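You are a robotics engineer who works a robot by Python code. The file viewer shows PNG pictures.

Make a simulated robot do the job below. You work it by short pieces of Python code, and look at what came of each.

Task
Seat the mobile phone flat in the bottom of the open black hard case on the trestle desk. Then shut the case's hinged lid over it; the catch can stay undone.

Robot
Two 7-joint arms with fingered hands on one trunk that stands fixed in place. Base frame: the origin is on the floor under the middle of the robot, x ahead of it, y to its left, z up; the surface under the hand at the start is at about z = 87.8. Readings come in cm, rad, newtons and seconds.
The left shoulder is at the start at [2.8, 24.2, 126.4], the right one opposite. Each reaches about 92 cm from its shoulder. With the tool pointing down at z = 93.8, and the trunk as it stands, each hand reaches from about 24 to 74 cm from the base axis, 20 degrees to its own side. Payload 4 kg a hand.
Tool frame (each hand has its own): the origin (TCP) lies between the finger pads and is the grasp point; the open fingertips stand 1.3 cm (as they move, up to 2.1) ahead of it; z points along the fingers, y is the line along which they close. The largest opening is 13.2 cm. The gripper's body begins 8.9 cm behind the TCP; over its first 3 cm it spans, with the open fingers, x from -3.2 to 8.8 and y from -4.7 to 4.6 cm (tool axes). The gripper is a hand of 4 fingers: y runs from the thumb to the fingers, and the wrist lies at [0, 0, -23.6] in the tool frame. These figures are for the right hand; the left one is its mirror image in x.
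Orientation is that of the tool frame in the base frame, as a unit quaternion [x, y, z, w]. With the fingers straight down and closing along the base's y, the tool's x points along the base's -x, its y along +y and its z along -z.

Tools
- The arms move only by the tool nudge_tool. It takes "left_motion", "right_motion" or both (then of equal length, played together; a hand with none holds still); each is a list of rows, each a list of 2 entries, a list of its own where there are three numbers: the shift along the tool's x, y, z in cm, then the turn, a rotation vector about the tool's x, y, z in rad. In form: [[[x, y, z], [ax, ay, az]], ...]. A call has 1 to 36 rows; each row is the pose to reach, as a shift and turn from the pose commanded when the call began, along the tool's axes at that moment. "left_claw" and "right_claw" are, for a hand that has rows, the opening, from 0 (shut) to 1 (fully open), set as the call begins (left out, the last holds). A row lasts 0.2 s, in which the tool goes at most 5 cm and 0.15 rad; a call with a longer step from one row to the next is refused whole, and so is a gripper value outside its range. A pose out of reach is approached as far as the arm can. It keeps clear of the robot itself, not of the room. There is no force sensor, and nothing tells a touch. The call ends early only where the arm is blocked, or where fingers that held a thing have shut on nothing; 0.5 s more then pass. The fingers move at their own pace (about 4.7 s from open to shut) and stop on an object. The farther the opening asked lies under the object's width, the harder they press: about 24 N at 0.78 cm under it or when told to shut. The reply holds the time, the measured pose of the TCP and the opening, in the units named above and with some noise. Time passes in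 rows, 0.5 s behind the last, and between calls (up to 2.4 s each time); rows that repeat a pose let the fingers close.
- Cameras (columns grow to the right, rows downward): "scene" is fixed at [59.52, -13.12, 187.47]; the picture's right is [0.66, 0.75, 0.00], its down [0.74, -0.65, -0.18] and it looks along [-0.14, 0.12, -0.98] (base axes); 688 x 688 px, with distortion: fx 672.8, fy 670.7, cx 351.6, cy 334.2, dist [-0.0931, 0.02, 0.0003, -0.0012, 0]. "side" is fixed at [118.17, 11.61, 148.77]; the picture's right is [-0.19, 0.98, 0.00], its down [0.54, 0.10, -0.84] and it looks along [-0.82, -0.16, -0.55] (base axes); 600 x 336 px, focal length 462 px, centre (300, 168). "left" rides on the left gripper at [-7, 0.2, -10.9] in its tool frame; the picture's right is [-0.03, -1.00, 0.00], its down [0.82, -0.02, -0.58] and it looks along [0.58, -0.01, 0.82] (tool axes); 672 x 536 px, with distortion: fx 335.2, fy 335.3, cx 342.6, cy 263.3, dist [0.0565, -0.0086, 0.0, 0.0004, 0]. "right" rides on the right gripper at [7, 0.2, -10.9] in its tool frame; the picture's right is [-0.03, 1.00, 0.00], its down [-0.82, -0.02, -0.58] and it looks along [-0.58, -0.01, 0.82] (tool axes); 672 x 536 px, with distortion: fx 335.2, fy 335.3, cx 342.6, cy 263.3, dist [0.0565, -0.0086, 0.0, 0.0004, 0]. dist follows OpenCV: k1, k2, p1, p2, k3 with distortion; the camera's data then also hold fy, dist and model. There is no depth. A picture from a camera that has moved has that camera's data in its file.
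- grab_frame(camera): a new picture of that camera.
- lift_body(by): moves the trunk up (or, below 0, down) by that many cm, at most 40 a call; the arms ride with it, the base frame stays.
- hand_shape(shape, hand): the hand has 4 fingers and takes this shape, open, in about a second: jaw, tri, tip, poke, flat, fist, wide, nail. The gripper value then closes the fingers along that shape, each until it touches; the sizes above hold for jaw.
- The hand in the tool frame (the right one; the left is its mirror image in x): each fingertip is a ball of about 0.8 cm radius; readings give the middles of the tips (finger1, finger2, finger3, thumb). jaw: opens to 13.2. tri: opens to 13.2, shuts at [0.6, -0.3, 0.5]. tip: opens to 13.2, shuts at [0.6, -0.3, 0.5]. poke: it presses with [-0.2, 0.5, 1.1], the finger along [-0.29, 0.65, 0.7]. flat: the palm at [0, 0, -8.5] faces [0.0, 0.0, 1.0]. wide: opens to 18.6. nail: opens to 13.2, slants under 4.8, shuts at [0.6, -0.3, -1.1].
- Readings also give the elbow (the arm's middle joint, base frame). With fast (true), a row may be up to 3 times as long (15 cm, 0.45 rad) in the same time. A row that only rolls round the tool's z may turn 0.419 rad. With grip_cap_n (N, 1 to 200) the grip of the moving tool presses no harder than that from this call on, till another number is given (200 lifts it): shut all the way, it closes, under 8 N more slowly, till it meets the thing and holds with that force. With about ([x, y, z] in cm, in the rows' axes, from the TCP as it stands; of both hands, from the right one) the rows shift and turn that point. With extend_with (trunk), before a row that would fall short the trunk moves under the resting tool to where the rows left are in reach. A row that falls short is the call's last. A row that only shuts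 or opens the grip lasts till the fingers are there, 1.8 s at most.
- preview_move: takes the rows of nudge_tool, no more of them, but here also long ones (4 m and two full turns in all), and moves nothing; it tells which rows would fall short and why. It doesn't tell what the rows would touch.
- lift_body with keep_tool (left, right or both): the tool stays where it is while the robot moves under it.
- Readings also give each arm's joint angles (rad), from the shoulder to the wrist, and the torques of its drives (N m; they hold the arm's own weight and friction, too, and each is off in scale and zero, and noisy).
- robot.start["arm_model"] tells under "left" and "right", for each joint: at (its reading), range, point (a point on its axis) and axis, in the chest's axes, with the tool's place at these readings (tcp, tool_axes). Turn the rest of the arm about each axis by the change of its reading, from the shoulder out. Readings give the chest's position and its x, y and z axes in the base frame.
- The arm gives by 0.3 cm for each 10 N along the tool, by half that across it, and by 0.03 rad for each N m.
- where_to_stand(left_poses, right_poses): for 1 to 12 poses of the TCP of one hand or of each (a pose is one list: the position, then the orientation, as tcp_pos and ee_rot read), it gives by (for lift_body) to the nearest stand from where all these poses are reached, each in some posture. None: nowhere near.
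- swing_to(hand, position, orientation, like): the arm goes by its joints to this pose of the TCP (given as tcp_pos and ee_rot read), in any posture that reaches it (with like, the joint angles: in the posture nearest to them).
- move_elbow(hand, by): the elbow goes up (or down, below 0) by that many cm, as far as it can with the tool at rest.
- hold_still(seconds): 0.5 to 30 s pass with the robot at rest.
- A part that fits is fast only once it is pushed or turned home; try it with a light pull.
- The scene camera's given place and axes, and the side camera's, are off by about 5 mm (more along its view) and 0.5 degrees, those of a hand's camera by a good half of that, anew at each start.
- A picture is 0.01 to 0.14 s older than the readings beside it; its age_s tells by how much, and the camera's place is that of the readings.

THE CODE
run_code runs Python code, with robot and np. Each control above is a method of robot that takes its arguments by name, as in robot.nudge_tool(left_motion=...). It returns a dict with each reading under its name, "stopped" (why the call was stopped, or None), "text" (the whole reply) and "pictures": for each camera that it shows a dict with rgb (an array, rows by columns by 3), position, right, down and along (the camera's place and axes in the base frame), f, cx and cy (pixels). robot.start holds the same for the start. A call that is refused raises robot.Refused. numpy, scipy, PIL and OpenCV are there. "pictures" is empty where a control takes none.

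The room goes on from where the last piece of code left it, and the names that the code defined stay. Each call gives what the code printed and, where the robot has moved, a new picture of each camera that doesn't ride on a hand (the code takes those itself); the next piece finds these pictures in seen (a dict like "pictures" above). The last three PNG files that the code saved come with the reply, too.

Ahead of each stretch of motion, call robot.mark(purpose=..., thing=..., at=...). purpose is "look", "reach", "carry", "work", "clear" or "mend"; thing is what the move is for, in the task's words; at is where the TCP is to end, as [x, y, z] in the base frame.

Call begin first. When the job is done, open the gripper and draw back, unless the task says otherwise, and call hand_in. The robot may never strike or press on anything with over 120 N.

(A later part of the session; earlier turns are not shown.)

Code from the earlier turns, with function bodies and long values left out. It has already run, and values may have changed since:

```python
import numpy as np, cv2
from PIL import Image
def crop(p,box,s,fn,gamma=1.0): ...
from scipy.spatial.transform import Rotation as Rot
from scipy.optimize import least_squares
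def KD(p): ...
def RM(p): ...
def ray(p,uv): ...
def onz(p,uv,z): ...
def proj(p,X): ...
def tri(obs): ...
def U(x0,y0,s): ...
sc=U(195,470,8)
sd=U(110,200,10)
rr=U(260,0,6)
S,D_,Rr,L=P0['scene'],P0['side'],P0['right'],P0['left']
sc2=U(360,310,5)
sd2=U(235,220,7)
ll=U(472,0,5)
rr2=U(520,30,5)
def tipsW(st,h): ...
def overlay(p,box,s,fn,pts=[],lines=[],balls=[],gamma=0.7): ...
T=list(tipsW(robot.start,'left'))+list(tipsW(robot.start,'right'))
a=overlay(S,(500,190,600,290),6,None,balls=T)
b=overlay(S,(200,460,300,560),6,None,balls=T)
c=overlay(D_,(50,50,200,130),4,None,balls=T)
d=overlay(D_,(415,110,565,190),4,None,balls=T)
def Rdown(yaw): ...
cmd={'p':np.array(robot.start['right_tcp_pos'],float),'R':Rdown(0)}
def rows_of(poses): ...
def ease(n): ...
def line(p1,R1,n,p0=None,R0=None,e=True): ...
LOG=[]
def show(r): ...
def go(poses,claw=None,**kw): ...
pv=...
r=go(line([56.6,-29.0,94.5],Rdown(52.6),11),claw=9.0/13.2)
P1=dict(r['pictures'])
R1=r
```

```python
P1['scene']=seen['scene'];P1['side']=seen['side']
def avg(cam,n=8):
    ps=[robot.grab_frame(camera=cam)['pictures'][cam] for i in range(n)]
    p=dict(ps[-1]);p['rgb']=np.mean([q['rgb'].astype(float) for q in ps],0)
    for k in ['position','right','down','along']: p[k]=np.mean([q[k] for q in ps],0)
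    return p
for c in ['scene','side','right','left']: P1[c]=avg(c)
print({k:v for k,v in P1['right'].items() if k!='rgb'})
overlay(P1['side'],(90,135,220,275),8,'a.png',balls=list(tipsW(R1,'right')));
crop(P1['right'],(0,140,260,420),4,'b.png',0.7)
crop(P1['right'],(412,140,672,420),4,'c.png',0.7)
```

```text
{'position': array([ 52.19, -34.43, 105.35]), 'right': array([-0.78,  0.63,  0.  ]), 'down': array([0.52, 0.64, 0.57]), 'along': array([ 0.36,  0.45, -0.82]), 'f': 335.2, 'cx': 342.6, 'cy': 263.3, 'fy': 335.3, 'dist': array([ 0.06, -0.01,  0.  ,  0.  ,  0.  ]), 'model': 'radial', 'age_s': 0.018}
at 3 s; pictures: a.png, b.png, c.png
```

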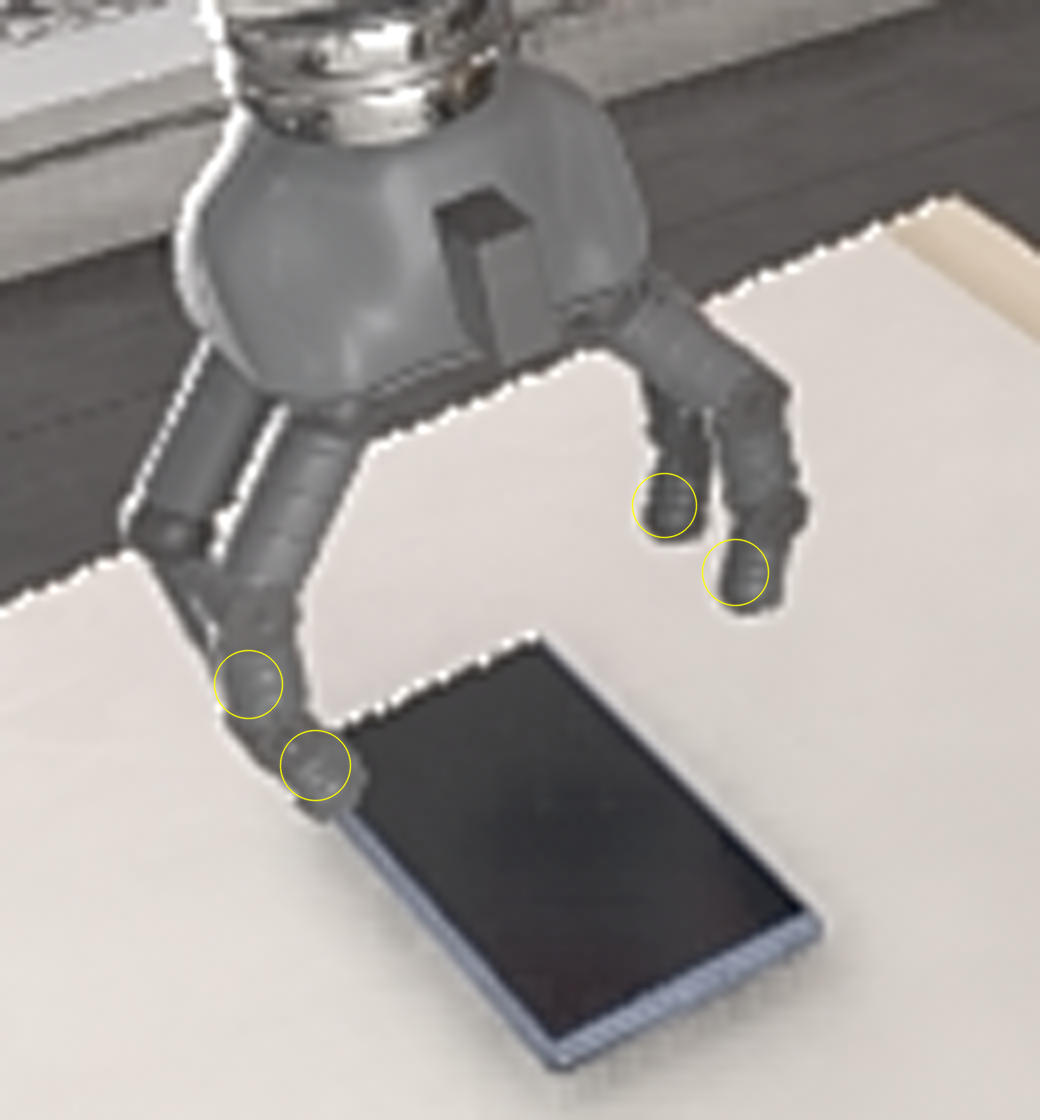

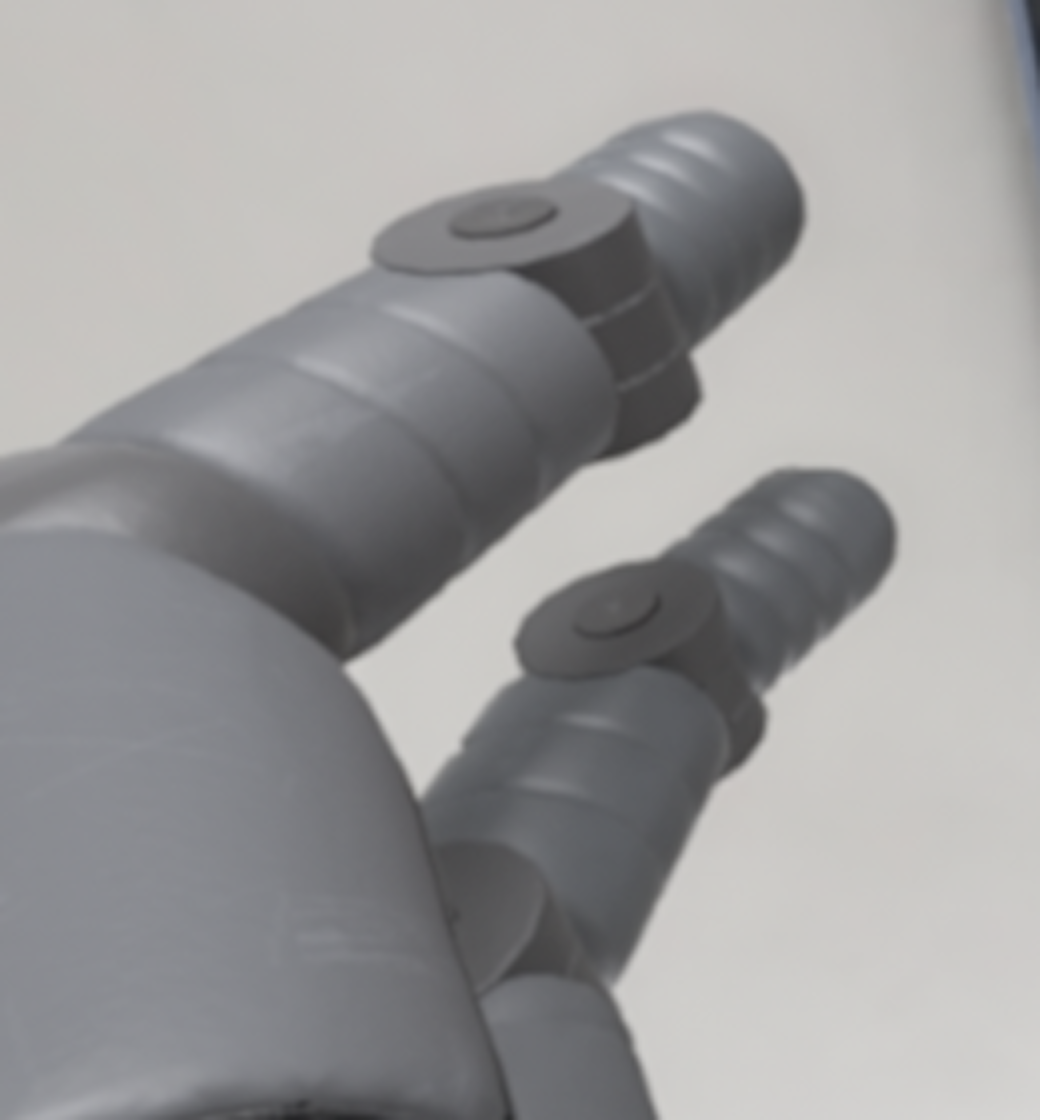

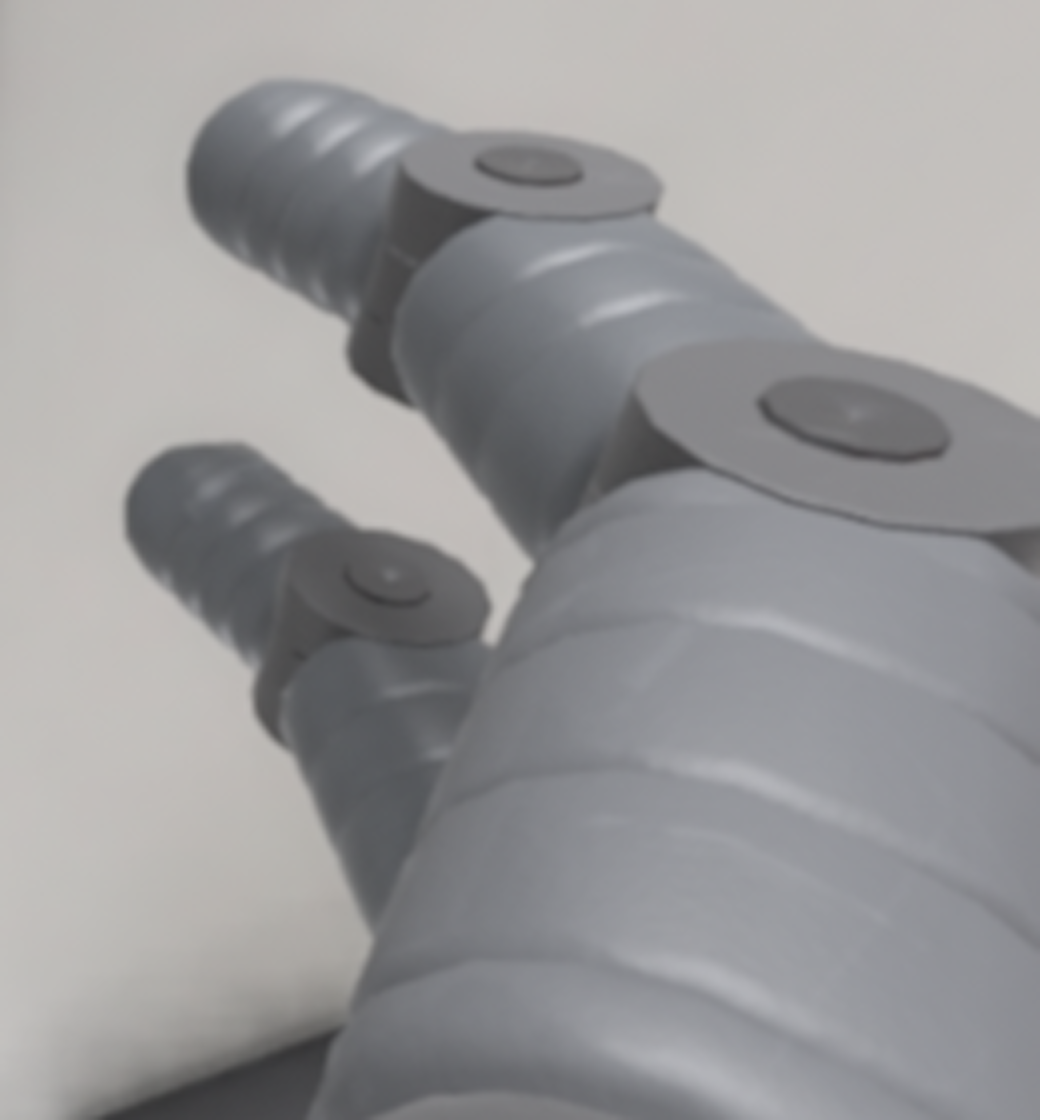

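```python
from scipy.ndimage import map_coordinates, gaussian_filter
def gray(p): return np.asarray(p['rgb'],float).mean(2)
def edgepts(p,a,b,n=12,w=2.5,sign=0,img=None):
    g=gaussian_filter(gray(p) if img is None else img,0.5);a=np.array(a,float);b=np.array(b,float)
    d=(b-a)/np.linalg.norm(b-a);nn=np.array([-d[1],d[0]]);out=[]
    ts=np.arange(-w,w+.01,0.1)
    for s in np.linspace(0.1,0.9,n):
        c=a+(b-a)*s
        pr=np.mean([map_coordinates(g,[(c+k*d)[1]+ts*nn[1],(c+k*d)[0]+ts*nn[0]],order=3) for k in (-1,0,1)],0)
        gr=np.gradient(pr);gr=np.abs(gr) if sign==0 else gr*sign
        out.append(c+nn*ts[np.argmax(gr)])
    return np.array(out)
h=U(0,0,2)
def quad_edges(p,Q):
    Q=np.array(Q);c=Q.mean(0);res=[]
    for i in range(4):
        a,b=Q[i],Q[(i+1)%4];d=b-a;nn=np.array([-d[1],d[0]]);sg=np.sign(nn@((a+b)/2-c))
        res.append(edgepts(p,a,b,6,2.0,sg))
    return res
ph_obs=[('right',Rr,quad_edges(Rr,[rr(312,85),rr(955,660),rr(718,958),rr(103,475)])),
        ('right',P1['right'],quad_edges(P1['right'],[h(807,33),h(772,579),h(565,582),h(470,43)]))]
ph_c=[('scene',S,0,sc(108,208)),('scene',S,1,sc(872,152)),('scene',S,2,sc(895,520)),('side',D_,0,sd(472,150)),('side',D_,1,sd(808,487)),('side',D_,2,sd(495,650)),('side',D_,3,sd(172,292))]
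CI={'scene':0,'side':1,'right':2,'left':3}
def corr(p,e):
    q=dict(p);M=RM(p);q['position']=np.array(p['position'])+M.T@e[:3]
    M2=Rot.from_rotvec(e[3:6]).as_matrix().T@M
    q['right'],q['down'],q['along']=M2;return q
b1=U(0,140,4);c1=U(412,140,4);a1=U(90,135,8)
nom=lambda o:np.array([[1.8,o/2+.8,.53],[-1.8,o/2+.8,.53],[-1.8,-o/2-.8,.53],[1.8,-o/2-.8,.53]])
T1=np.array(R1['right_tcp_pos'])+Rot.from_quat(R1['right_ee_rot']).apply(nom(8.98))
T0r=tipsW(robot.start,'right');T0l=tipsW(robot.start,'left')
sil=[('right',P1['right'],T1[3],[b1(705,111),b1(775,145),b1(805,210),b1(785,262)]),
('right',P1['right'],T1[2],[b1(815,467),b1(875,490),b1(897,540),b1(878,590)]),
('right',P1['right'],T1[0],[c1(290,80),c1(215,112),c1(188,175),c1(210,235)]),
('right',P1['right'],T1[1],[c1(205,442),c1(147,465),c1(126,513),c1(146,563)])]
tipc=[('side',P1['side'],T1[0],a1(672,510)),('side',P1['side'],T1[1],a1(748,581)),('side',P1['side'],T1[2],a1(330,779)),
('side',D_,T0r[0],U(50,50,4)(468,213)),('side',D_,T0r[1],U(50,50,4)(430,250)),('side',D_,T0r[2],U(50,50,4)(80,219)),('side',D_,T0r[3],U(50,50,4)(134,184)),
('side',D_,T0l[np.argmax(T0l[:,0]+T0l[:,1])],U(415,110,4)(513,249)),('side',D_,T0l[np.argmax(T0l[:,0]-T0l[:,1])],U(415,110,4)(72,208)),
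('scene',S,T0l[np.argmax(-T0l[:,0]-T0l[:,1])],U(500,190,6)(188,288)),('scene',S,T0l[np.argmax(T0l[:,0]-T0l[:,1])],U(500,190,6)(320,422)),
('scene',S,T0r[0],U(200,460,6)(333,158)),('scene',S,T0r[1],U(200,460,6)(476,318))]
rim=[('scene',S,0,[sc2(140,355),sc2(380,150)]),('left',L,0,[ll(260,679),ll(880,695)]),('right',Rr,0,[rr2(530,177),rr2(750,170)]),('side',D_,0,[sd2(400,141),sd2(830,202)]),
('scene',S,1,[sc2(550,120),sc2(680,272)]),('left',L,1,[ll(335,75),ll(190,555)]),('scene',S,3,[sc2(118,490),sc2(245,640)]),('right',Rr,3,[rr2(380,280),rr2(245,620)]),
('scene',S,2,[sc2(370,660),sc2(680,380)]),('right',Rr,2,[rr2(450,733),rr2(750,724)])]
free=[[('scene',S,sc2(226,150)),('side',D_,sd2(670,138)),('left',L,ll(408,820))],[('scene',S,sc2(174,195)),('side',D_,sd2(597,131)),('left',L,ll(522,822))],
[('scene',S,sc2(766,578)),('side',D_,sd2(592,298))],[('scene',S,sc2(650,680)),('side',D_,sd2(395,275))]]
desk=[('scene',S,[(121,364),sc2(0,143),sc2(1000,40)]),('left',L,[ll(0,516),ll(365,880)]),('side',D_,[(208,160),sd2(440,0),sd2(1050,408)])]
extra=[]
def res(x,ret=False):
    E=x[:24].reshape(4,6);ph=x[24:30];ca=x[30:36];dk=x[36:39];rb=x[39]
    C=lambda n,p:corr(p,E[CI[n]]);o=[]
    for i,s in enumerate([1,1,.6,.6]): o+=list(E[i]/(s*np.array([.4,.4,.7,.007,.007,.007])))
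    u=np.array([np.cos(ph[3]),np.sin(ph[3]),0]);v=np.array([-u[1],u[0],0]);c=ph[:3]
    for n,p,es in ph_obs:
        q=C(n,p)
        for (ax,hh),pts in zip([(v,ph[5]),(u,ph[4]),(-v,ph[5]),(-u,ph[4])],es):
            for uv in pts[[0,2,3,5]]:
                X=onz(q,uv,c[2]);o.append(((X-c)@ax-hh/2)/(0.7*np.linalg.norm(X-q['position'])/q['f']+0.03))
    cn=[c-u*ph[4]/2+v*ph[5]/2,c+u*ph[4]/2+v*ph[5]/2,c+u*ph[4]/2-v*ph[5]/2,c-u*ph[4]/2-v*ph[5]/2]
    for n,p,i,uv in ph_c:o+=list((proj(C(n,p),cn[i])[0]-uv)/0.6)
    for n,p,X,uvs in sil:
        q=C(n,p)
        for uv in uvs:
            oo,d=ray(q,uv);o.append((np.linalg.norm(np.cross(X-oo,d))-rb)/0.08)
    o.append((rb-.8)/.05)
    for n,p,X,uv in tipc:o+=list((proj(C(n,p),X)[0]-uv)/1.2)
    u=np.array([np.cos(ca[3]),np.sin(ca[3]),0]);v=np.array([-u[1],u[0],0]);c=ca[:3]
    for n,p,i,uvs in rim:
        ax,hh=[(v,ca[5]),(u,ca[4]),(-v,ca[5]),(-u,ca[4])][i]
        for uv in uvs:o.append(((onz(C(n,p),uv,c[2])-c)@ax-hh/2)/0.15)
    for f in free:o+=list(tri([(C(n,p),uv) for n,p,uv in f])[1]/0.15)
    for n,p,uvs in desk:
        for uv in uvs:o.append((onz(C(n,p),uv,dk[2])[:2]@[np.cos(dk[0]),np.sin(dk[0])]-dk[1])/0.15)
    for f in extra:o+=list(f(x,C))
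    return np.array(o)
x0=np.r_[np.zeros(24),56.6,-29,87.8,np.radians(52.6),14,6.6,60.2,3.2,90.5,np.radians(89.3),16.8,10.8,np.radians(135),-38.6,87,0.8]
sol=least_squares(res,x0,loss='soft_l1',x_scale='jac');x=sol.x;sdv=np.sqrt(np.diag(np.linalg.inv(sol.jac.T@sol.jac)))
print(sol.cost,len(sol.fun));E=x[:24].reshape(4,6);print(E[:,:3],np.degrees(E[:,3:]))
print('phone',x[24:30],np.degrees(x[27]),sdv[24:30]);print('case',x[30:36],np.degrees(x[33]),sdv[30:36]);print('desk',x[36:],sdv[36:]);print(sol.fun)
CC=lambda n,p:corr(p,E[CI[n]])
for f in free:print(tri([(CC(n,p),uv) for n,p,uv in f]))
def toolray(p,st,uv):
    o,d=ray(CC('right',p),uv);Ri=Rot.from_quat(st['right_ee_rot']).inv();return Ri.apply(o-st['right_tcp_pos']),Ri.apply(d)
def joint(p,st,uvn,uvf):
    (o,d),(o2,d2)=toolray(p,st,uvn),toolray(p,st,uvf);o2=o2+[3.6,0,0]
    t=np.linalg.lstsq(np.c_[d,-d2],o2-o,rcond=None)[0];return o+d*t[0],o2+d2*t[1]
print('DIP 9',joint(P1['right'],R1,b1(503,215),b1(617,608)),joint(P1['right'],R1,c1(530,163),c1(390,577)))
print('DIP 13',joint(Rr,robot.start,h(142,388),h(252,590)),joint(Rr,robot.start,h(1160,363),h(1075,568)))
for p,st,uv in [(P1['right'],R1,c1(855,415)),(Rr,robot.start,h(1232,484))]:
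    o,d=toolray(p,st,uv);print('PIP',[o+d*(xx-o[0])/d[0] for xx in (2.8,2.95,3.1)])
```

```text
20.151029335073027 151
[[-0.03  0.51 -0.3 ]
 [-0.18 -0.04  0.24]
 [ 0.61  0.47  0.51]
 [ 0.11  0.1  -0.26]] [[ 0.1   0.23  0.59]
 [ 0.03 -0.12  0.26]
 [ 0.35 -0.02  0.01]
 [-0.05  0.15  0.04]]
phone [ 56.95 -28.81  88.6    0.92  13.79   6.59] 52.47378864211279 [0.04 0.04 0.1  0.   0.07 0.05]
case [60.69  3.12 90.99  1.55 16.68 10.7 ] 88.92945472446675 [0.09 0.11 0.16 0.01 0.16 0.13]
desk [  2.52 -38.81  87.49   0.77] [0.   0.17 0.27 0.03]
[-0.08  1.28 -0.43  0.25  0.57  1.48 -0.44 -0.11  0.35  0.08 -0.29  0.66  2.56  1.96  1.2   1.45 -0.06  0.06  0.45  0.42 -0.63 -0.22  0.62  0.15
 -0.12 -0.13 -0.14 -0.07  0.83  0.7   0.74  0.62  0.27  0.08  0.13  0.15  0.14  0.16  0.2   0.24  0.59  0.4   0.29 -0.11 -0.18 -0.32 -0.34 -0.31
  0.22  0.04  0.21  0.14  0.03 -0.06 -0.09 -0.14  0.47 -0.46 -0.23 -0.31  0.07  0.43 -0.15 -0.54  0.9   0.49 -0.43  1.4  -0.86 -1.05  0.26  0.08
 -0.09 -0.38 -0.57 -0.64 -0.36  0.17  0.17  0.51  0.1  -0.34 -0.14  0.2   0.2  -0.14 -0.59  0.34  0.28  0.1  -0.06  0.02 -0.29  0.04 -0.34 -0.35
  0.12  0.52  0.47  0.35  0.14 -1.1  -0.93  0.12 -1.11  1.1   0.79  0.63  0.04 -0.08  0.28 -1.24  0.04  0.5   0.03  0.02  0.15 -0.19 -0.43  0.03
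 -0.1   0.96 -0.21  0.24 -1.03 -0.4   0.2   0.11  0.07  0.76  0.37 -0.41 -0.7   0.55  1.09  1.11  0.3   0.33  0.26  0.03  0.03  0.42  0.42  0.38
  0.3  -0.9  -0.34  0.36 -1.12  0.15  0.74]
(array([52.21,  4.29, 89.38]), array([0.08, 0.16, 0.17]))
(array([52.25,  2.2 , 89.47]), array([0.05, 0.05, 0.04]))
(array([ 70.68,   4.78, 101.61]), array([0., 0.]))
(array([ 70.58,   0.73, 101.44]), array([0.06, 0.06]))
DIP 9 (array([ 2.45, -5.87, -1.18]), array([ 2.49, -6.2 , -1.4 ])) (array([ 2.71,  6.01, -1.61]), array([ 2.71,  6.01, -1.61]))
DIP 13 (array([ 2.58, -6.68, -1.82]), array([ 2.58, -6.66, -1.8 ])) (array([ 2.5 ,  7.2 , -1.55]), array([ 2.5 ,  7.18, -1.54]))
PIP [array([ 2.8 ,  5.82, -5.03]), array([ 2.95,  5.6 , -5.27]), array([ 3.1 ,  5.38, -5.5 ])]
PIP [array([ 2.8 ,  5.71, -5.16]), array([ 2.95,  5.5 , -5.39]), array([ 3.1 ,  5.28, -5.63])]
at 3 s; pictures: none, as the robot has not moved
```

```python
q=CC('right',P1['right'])
u=np.array([np.cos(x[27]),np.sin(x[27]),0]);v=np.array([-u[1],u[0],0]);pc=x[24:27].copy()
for nm,uv in [('near',h(640,14)),('far',h(668,588)),('l',h(467,80)),('r',h(816,80))]:
    X=onz(q,uv,88.3)-pc;print(nm,X@u,X@v)
g=pc-4.4*u+[0.14,-0.11,0]
robot.mark(purpose='reach',thing='mobile phone',at=[float(g[0]),float(g[1]),89.1])
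p0=cmd['p'].copy();n=8;sx=np.r_[ease(6),1,1];sz=ease(n)
poses=[(np.r_[p0[:2]+(g[:2]-p0[:2])*a,p0[2]+(89.0-p0[2])*b],Rdown(52.6)) for a,b in zip(sx,sz)]
R2=go(poses,claw=8.2/13.2)
P2={'right':avg('right',4)}
overlay(CC('right',P2['right']),(0,0,672,536),2,'b.png',balls=list(tipsW(R2,'right')));print(tipsW(R2,'right'))
```

```text
near -7.272395997063431 0.0705230627137436
far 7.421922172292472 -0.013288946465289846
l -6.296570336656124 -3.5642009595332937
r -6.116769453114063 3.62927304414729
t 5.2 stopped None tcp [ 54.1  -32.44  89.27] err [-0.31 -0.03  0.27] roterr(deg) [ 0.    0.26 -0.14] open 8.14
 tips [[1.78, 4.92, 0.5], [-1.76, 4.91, 0.48], [-1.75, -4.86, 0.47], [1.85, -4.91, 0.56]] 
 q [ 1.26  0.87 -1.46  1.51 -1.78  1.42  1.3 ] tau [19.65  3.01 11.28  2.02 -0.04  0.15 -0.11] elbow [ 26.79 -49.24 118.83]
[[ 49.11 -30.85  88.79]
 [ 51.28 -28.05  88.8 ]
 [ 59.02 -34.01  88.78]
 [ 56.86 -36.9   88.7 ]]
at 5 s; pictures: scene, side, b.png
```

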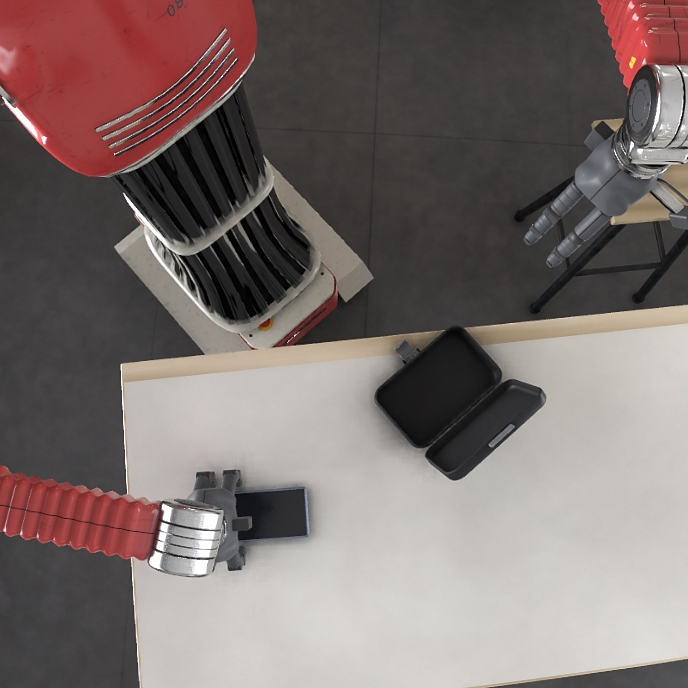

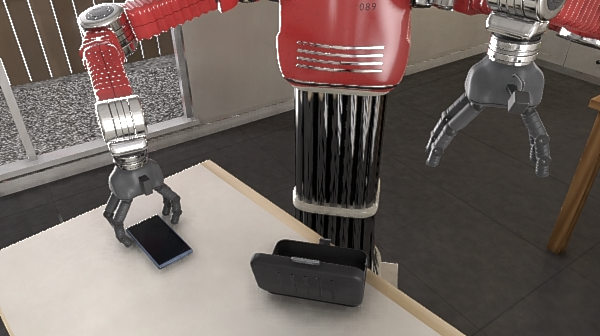

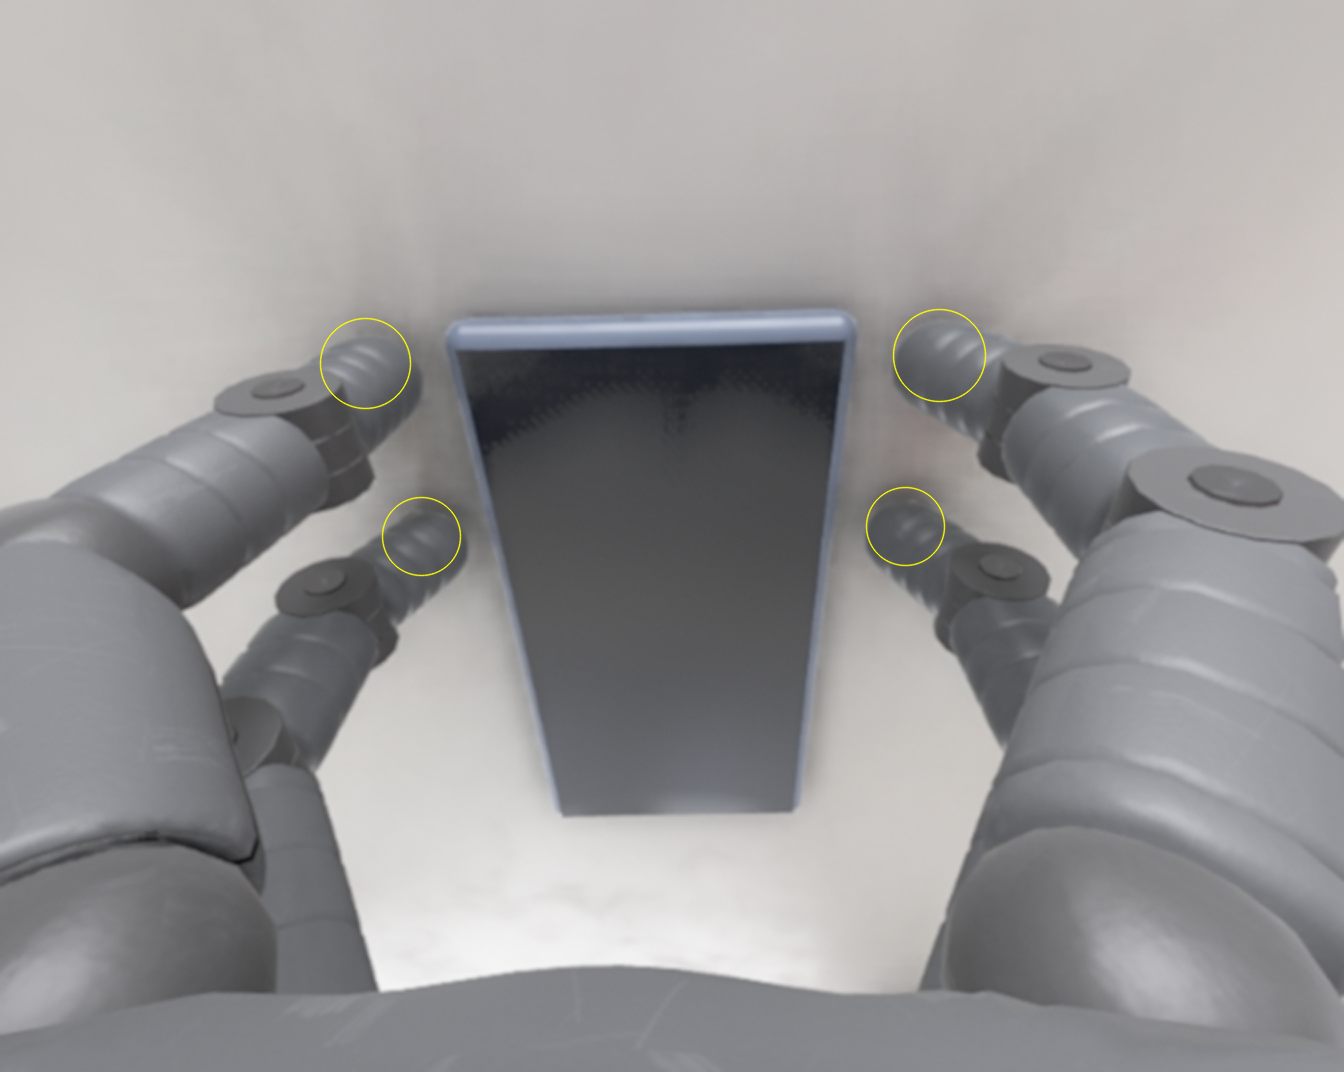

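```python
# tool pose from the hand camera's stated pose
Rs=Rot.from_quat(robot.start['right_ee_rot']); 
def cam_in_tool(p,st):
    R=Rot.from_quat(st['right_ee_rot']);return R.inv().apply(p['position']-np.array(st['right_tcp_pos'])), RM(p)@R.as_matrix()
ct,cM=cam_in_tool(robot.start['pictures']['right'],robot.start);print(ct,cM)
def tool_of(p):
    R=Rot.from_matrix(RM(p).T@cM);return p['position']-R.apply(ct),R
P2['right']=avg('right',6)
for p in (Rr,P1['right'],P2['right']):print(tool_of(p)[0],np.degrees((tool_of(p)[1]*Rdown(52.6).inv()).as_rotvec()))
ph_obs.append(('right',P2['right'],quad_edges(P2['right'],[h(845,342),h(794,811),h(563,816),h(457,351)])))
def solve():
    global sol,x,E
    sol=least_squares(res,x,loss='soft_l1',x_scale='jac');x=sol.x;sdv=np.sqrt(np.diag(np.linalg.inv(sol.jac.T@sol.jac)))
    print(sol.cost,len(sol.fun));E=x[:24].reshape(4,6);print(E[:,:3],np.degrees(E[:,3:]))
    print('phone',x[24:30],np.degrees(x[27]),sdv[24:30]);print('case',x[30:36],np.degrees(x[33]),sdv[30:36]);print('desk',x[36:],sdv[36:])
solve();print(R2['text'])
```

```text
[  6.93   0.19 -10.73] [[-0.02  1.   -0.  ]
 [-0.82 -0.02 -0.58]
 [-0.58 -0.01  0.82]]
[ 57.24 -30.09 117.59] [ -0.05   0.11 -52.71]
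[ 56.53 -29.11  94.58] [-0.26  0.25 -0.33]
[ 54.24 -32.39  89.32] [-0.1   0.24 -0.23]
30.88773848793332 167
[[-0.01  0.48 -0.29]
 [-0.23  0.01  0.34]
 [ 0.57  0.42  0.61]
 [ 0.16  0.12 -0.32]] [[ 0.07  0.2   0.64]
 [ 0.11 -0.1   0.3 ]
 [ 0.26  0.1   0.07]
 [-0.06  0.18  0.05]]
phone [ 56.95 -28.78  88.8    0.92  13.6    6.5 ] 52.44259712442358 [0.04 0.04 0.09 0.   0.08 0.04]
case [60.71  3.06 91.11  1.55 16.67 10.68] 88.95217031272281 [0.09 0.11 0.16 0.01 0.16 0.13]
desk [  2.52 -38.82  87.62   0.79] [0.   0.16 0.26 0.03]
t: 5.2
left_tcp_pos: [56.92, 26.77, 113.56]
left_ee_rot: [0.0, 1.0, 0.0, -0.001]
left_opening: 13.19
left_shape: jaw
left_fingertips: [[-1.83, 7.37, 0.48], [1.86, 7.44, 0.53], [1.77, -7.39, 0.55], [-1.77, -7.38, 0.48]]
left_joint angles: [1.604, 0.712, -1.271, 1.442, -1.607, 1.871, -0.845]
left_joint torques: [21.93, -0.1, 5.15, 0.8, 0.01, -0.04, 0.0]
left_elbow: [31.48, 45.62, 127.83]
right_tcp_pos: [54.1, -32.44, 89.27]
right_ee_rot: [-0.442, 0.897, 0.001, -0.002]
right_opening: 8.14
right_shape: jaw
right_fingertips: [[1.78, 4.92, 0.5], [-1.76, 4.91, 0.48], [-1.75, -4.86, 0.47], [1.85, -4.91, 0.56]]
right_joint angles: [1.262, 0.867, -1.456, 1.508, -1.78, 1.417, 1.3]
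right_joint torques: [19.65, 3.01, 11.28, 2.02, -0.04, 0.15, -0.11]
right_elbow: [26.79, -49.24, 118.83]
right joints allow a turn about the tool's z of: [1.745, -4.189]
trunk travel left (down, up): [-49.5, 26.1]
chest position: [0.89, -0.01, 126.82]
chest axes: [[0.9995, 0.0001, -0.0303], [-0.0001, 1.0, 0.0], [0.0303, 0.0, 0.9995]]
at 5 s; pictures: none, as the robot has not moved
```

```python
R3=go([(cmd['p'],cmd['R'])],claw=6.2/13.2)
if 6.55<R3['right_opening']<7.3:
    robot.mark(purpose='carry',thing='mobile phone',at=[60.7,-1.2,91.8])
    R4=go(line(cmd['p']+[0,0,3.0],cmd['R'],4))
P4={'right':avg('right',4),'side':avg('side',4)}
crop(P4['right'],(0,0,672,536),2,'b.png',0.7);crop(P4['side'],(90,145,220,285),7,'a.png',0.8)
```

```text
t 6.5 stopped None tcp [ 54.05 -32.47  89.24] err [-0.36 -0.06  0.24] roterr(deg) [-0.15  0.31 -0.14] open 6.6
 tips [[1.72, 3.96, 0.54], [-1.8, 4.02, 0.52], [-1.84, -4.22, 0.49], [1.86, -4.22, 0.5]] 
 q [ 1.26  0.87 -1.46  1.51 -1.78  1.42  1.3 ] tau [21.22  2.49 12.02  1.86 -0.14 -0.13 -0.16] elbow [ 26.79 -49.24 118.83]
t 7.7 stopped None tcp [ 54.36 -32.47  92.12] err [-0.05 -0.06  0.12] roterr(deg) [ 0.    0.   -0.03] open 6.7
 tips [[1.72, 3.96, 0.54], [-1.8, 4.02, 0.52], [-1.84, -4.22, 0.49], [1.78, -4.34, 0.58]] 
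 q [ 1.3   0.89 -1.44  1.54 -1.76  1.47  1.3 ] tau [22.73  2.68 13.76  2.27  0.03  0.09 -0.15] elbow [ 26.44 -49.58 119.83]
at 8 s; pictures: scene, side, b.png, a.png
```

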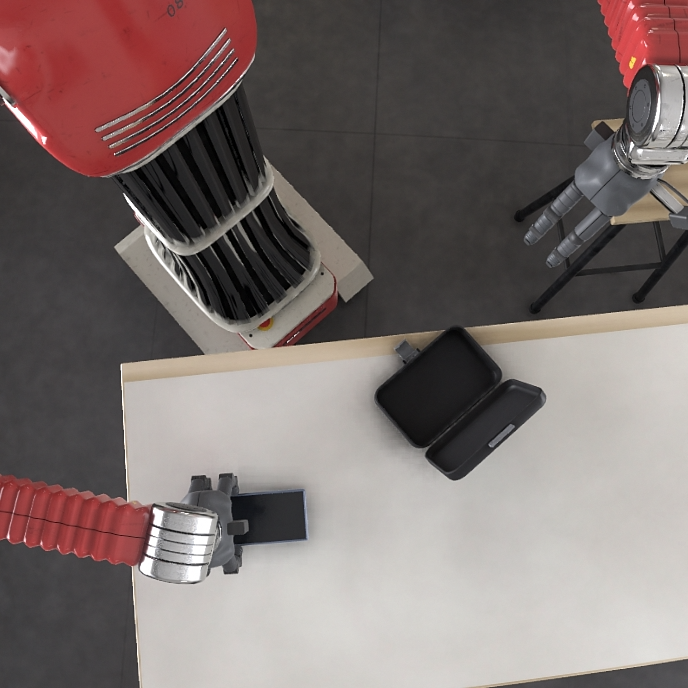

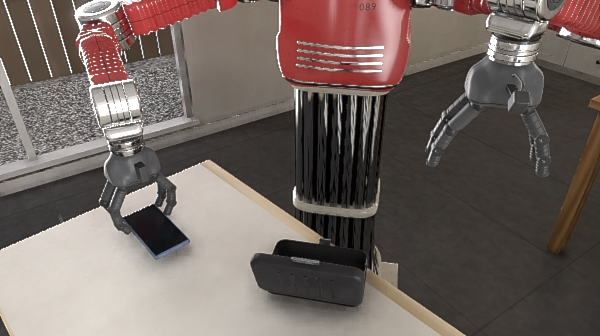

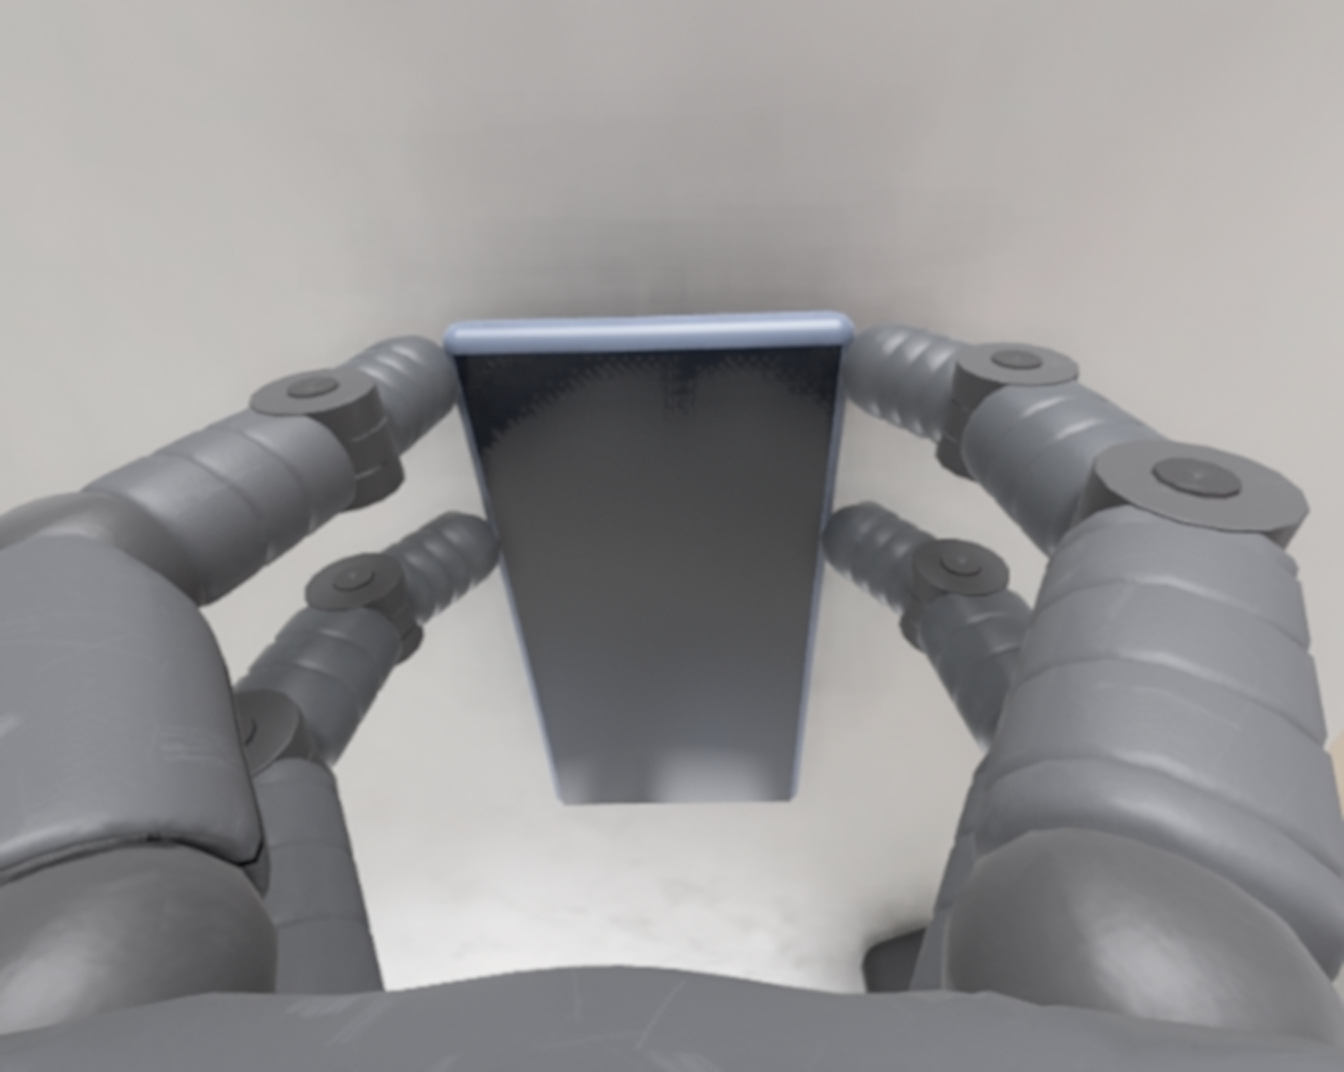

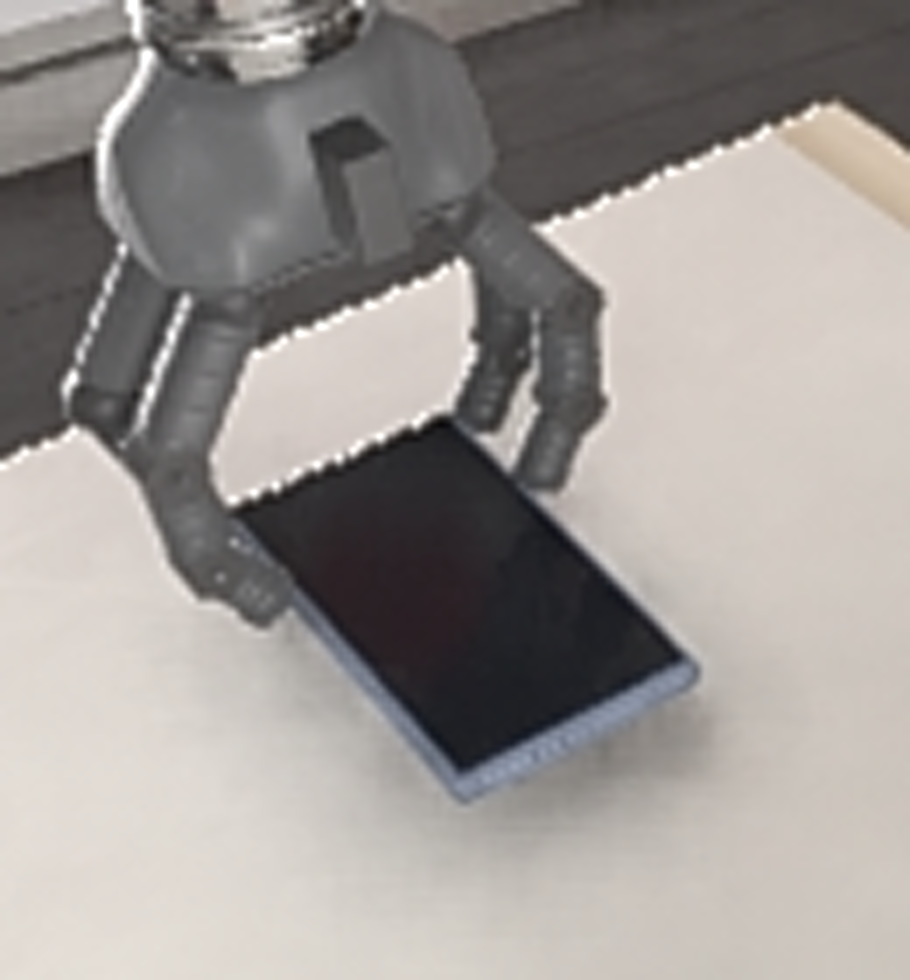

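```python
from scipy.special import comb
def bez(ctrl,R1,n,R0=None,rs=None):
    ctrl=np.array(ctrl,float);k=len(ctrl)-1;R0=cmd['R'] if R0 is None else R0;dv=(R0.inv()*R1).as_rotvec()
    return [(sum(comb(k,i)*s**i*(1-s)**(k-i)*ctrl[i] for i in range(k+1)),R0*Rot.from_rotvec(dv*(s if rs is None else rs(s)))) for s in ease(n)]
def Rp(yaw,pitch,roll=0): return Rdown(yaw)*Rot.from_euler('y',pitch,degrees=True)*Rot.from_euler('x',roll,degrees=True)
poses=bez([cmd['p'],cmd['p']+[0.8,4,5.5],[60.0,-6,97.5],[60.5,-1.3,95.8]],Rp(89,8),14)
print(robot.preview_move(right_motion=rows_of(poses+[([60.5,-1.3,91.8],Rp(89,12))]))['text'])
print([np.round(p+R.apply([-11.7,-3.5,1.7]),1) for p,R in poses])
```

```text
every row is in reach
right fingertips at the last pose, as now bent (base frame): [[56.3, -3.1, 91.8], [56.4, 0.4, 91.0], [64.6, 0.3, 91.0], [64.6, -3.2, 91.8]]
[array([ 64.3, -25. ,  90.5]), array([ 64.2, -24.1,  91.1]), array([ 64.2, -22.4,  91.9]), array([ 64.2, -19.8,  92.7]), array([ 64.3, -16.3,  93.4]), array([ 64.5, -12.1,  93.9]), array([64.7, -7.4, 94.1]), array([64.9, -2.7, 94.1]), array([64.9,  1.5, 93.9]), array([64.9,  4.9, 93.6]), array([64.7,  7.4, 93.2]), array([64.5,  8.9, 92.8]), array([64.3,  9.7, 92.6]), array([64.2, 10. , 92.5])]
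at 8 s; pictures: scene, side
```

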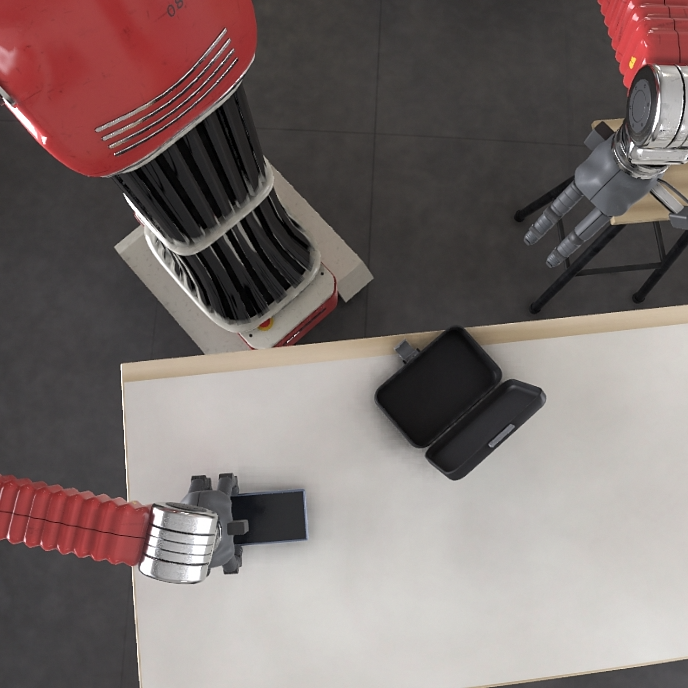

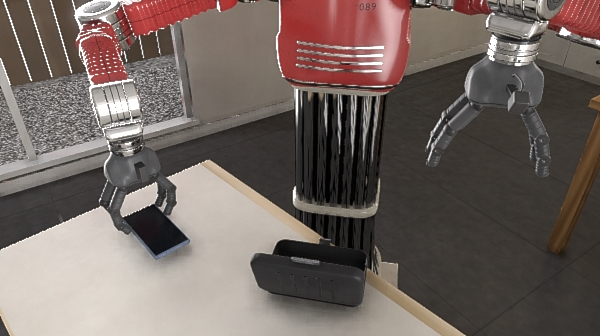

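```python
R5=go(poses,claw=5.88/13.2)
P5={c:avg(c,6) for c in ['right','side','left','scene']}
print(tool_of(P5['right'])[0])
crop(P5['right'],(0,0,672,536),2,'b.png',0.55);crop(P5['side'],(225,170,385,320),6,'a.png',0.6);crop(P5['left'],(472,0,672,190),5,'c.png',0.6)
```

```text
t 8.8 stopped stopped in row 4 (right hand): the held thing left the tool; the commanded pose is now the measured one tcp [ 55.08 -28.69  94.63] err [ -5.42 -27.39  -1.17] roterr(deg) [  6.06  -1.95 -29.62] open 5.28
 tips [[1.79, 3.32, 0.53], [-1.84, 3.33, 0.51], [-1.79, -3.33, 0.49], [1.77, -3.51, 0.45]] 
 q [ 1.35  0.8  -1.44  1.53 -1.76  1.55  1.26] tau [23.12  1.88 12.73  2.09 -0.04  0.19 -0.17] elbow [ 28.7  -47.28 120.65]
t: 8.8
left_tcp_pos: [57.0, 26.74, 113.62]
left_ee_rot: [0.0, 1.0, 0.0, -0.001]
left_opening: 13.19
left_shape: jaw
left_fingertips: [[-1.83, 7.37, 0.48], [1.86, 7.44, 0.53], [1.77, -7.39, 0.55], [-1.77, -7.38, 0.48]]
left_joint angles: [1.604, 0.712, -1.271, 1.442, -1.607, 1.871, -0.845]
left_joint torques: [21.8, -0.13, 5.25, 0.79, 0.09, -0.02, -0.02]
left_elbow: [31.48, 45.62, 127.83]
right_tcp_pos: [55.08, -28.69, 94.63]
right_ee_rot: [-0.495, 0.869, -0.009, -0.012]
right_opening: 5.28
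right_shape: jaw
right_fingertips: [[1.79, 3.32, 0.53], [-1.84, 3.33, 0.51], [-1.79, -3.33, 0.49], [1.77, -3.51, 0.45]]
right_joint angles: [1.351, 0.798, -1.436, 1.534, -1.756, 1.546, 1.264]
right_joint torques: [23.12, 1.88, 12.73, 2.09, -0.04, 0.19, -0.17]
right_elbow: [28.7, -47.28, 120.65]
right joints allow a turn about the tool's z of: [1.745, -4.189]
trunk travel left (down, up): [-49.5, 26.1]
chest position: [0.94, 0.04, 126.81]
chest axes: [[0.9995, 0.0, -0.0307], [0.0, 1.0, -0.0005], [0.0307, 0.0005, 0.9995]]
stopped in row 4 (right hand): the held thing left the tool; the commanded pose is now the measured one
[ 55.19 -28.57  94.67]
at 9 s; pictures: scene, side, b.png, a.png, c.png
```

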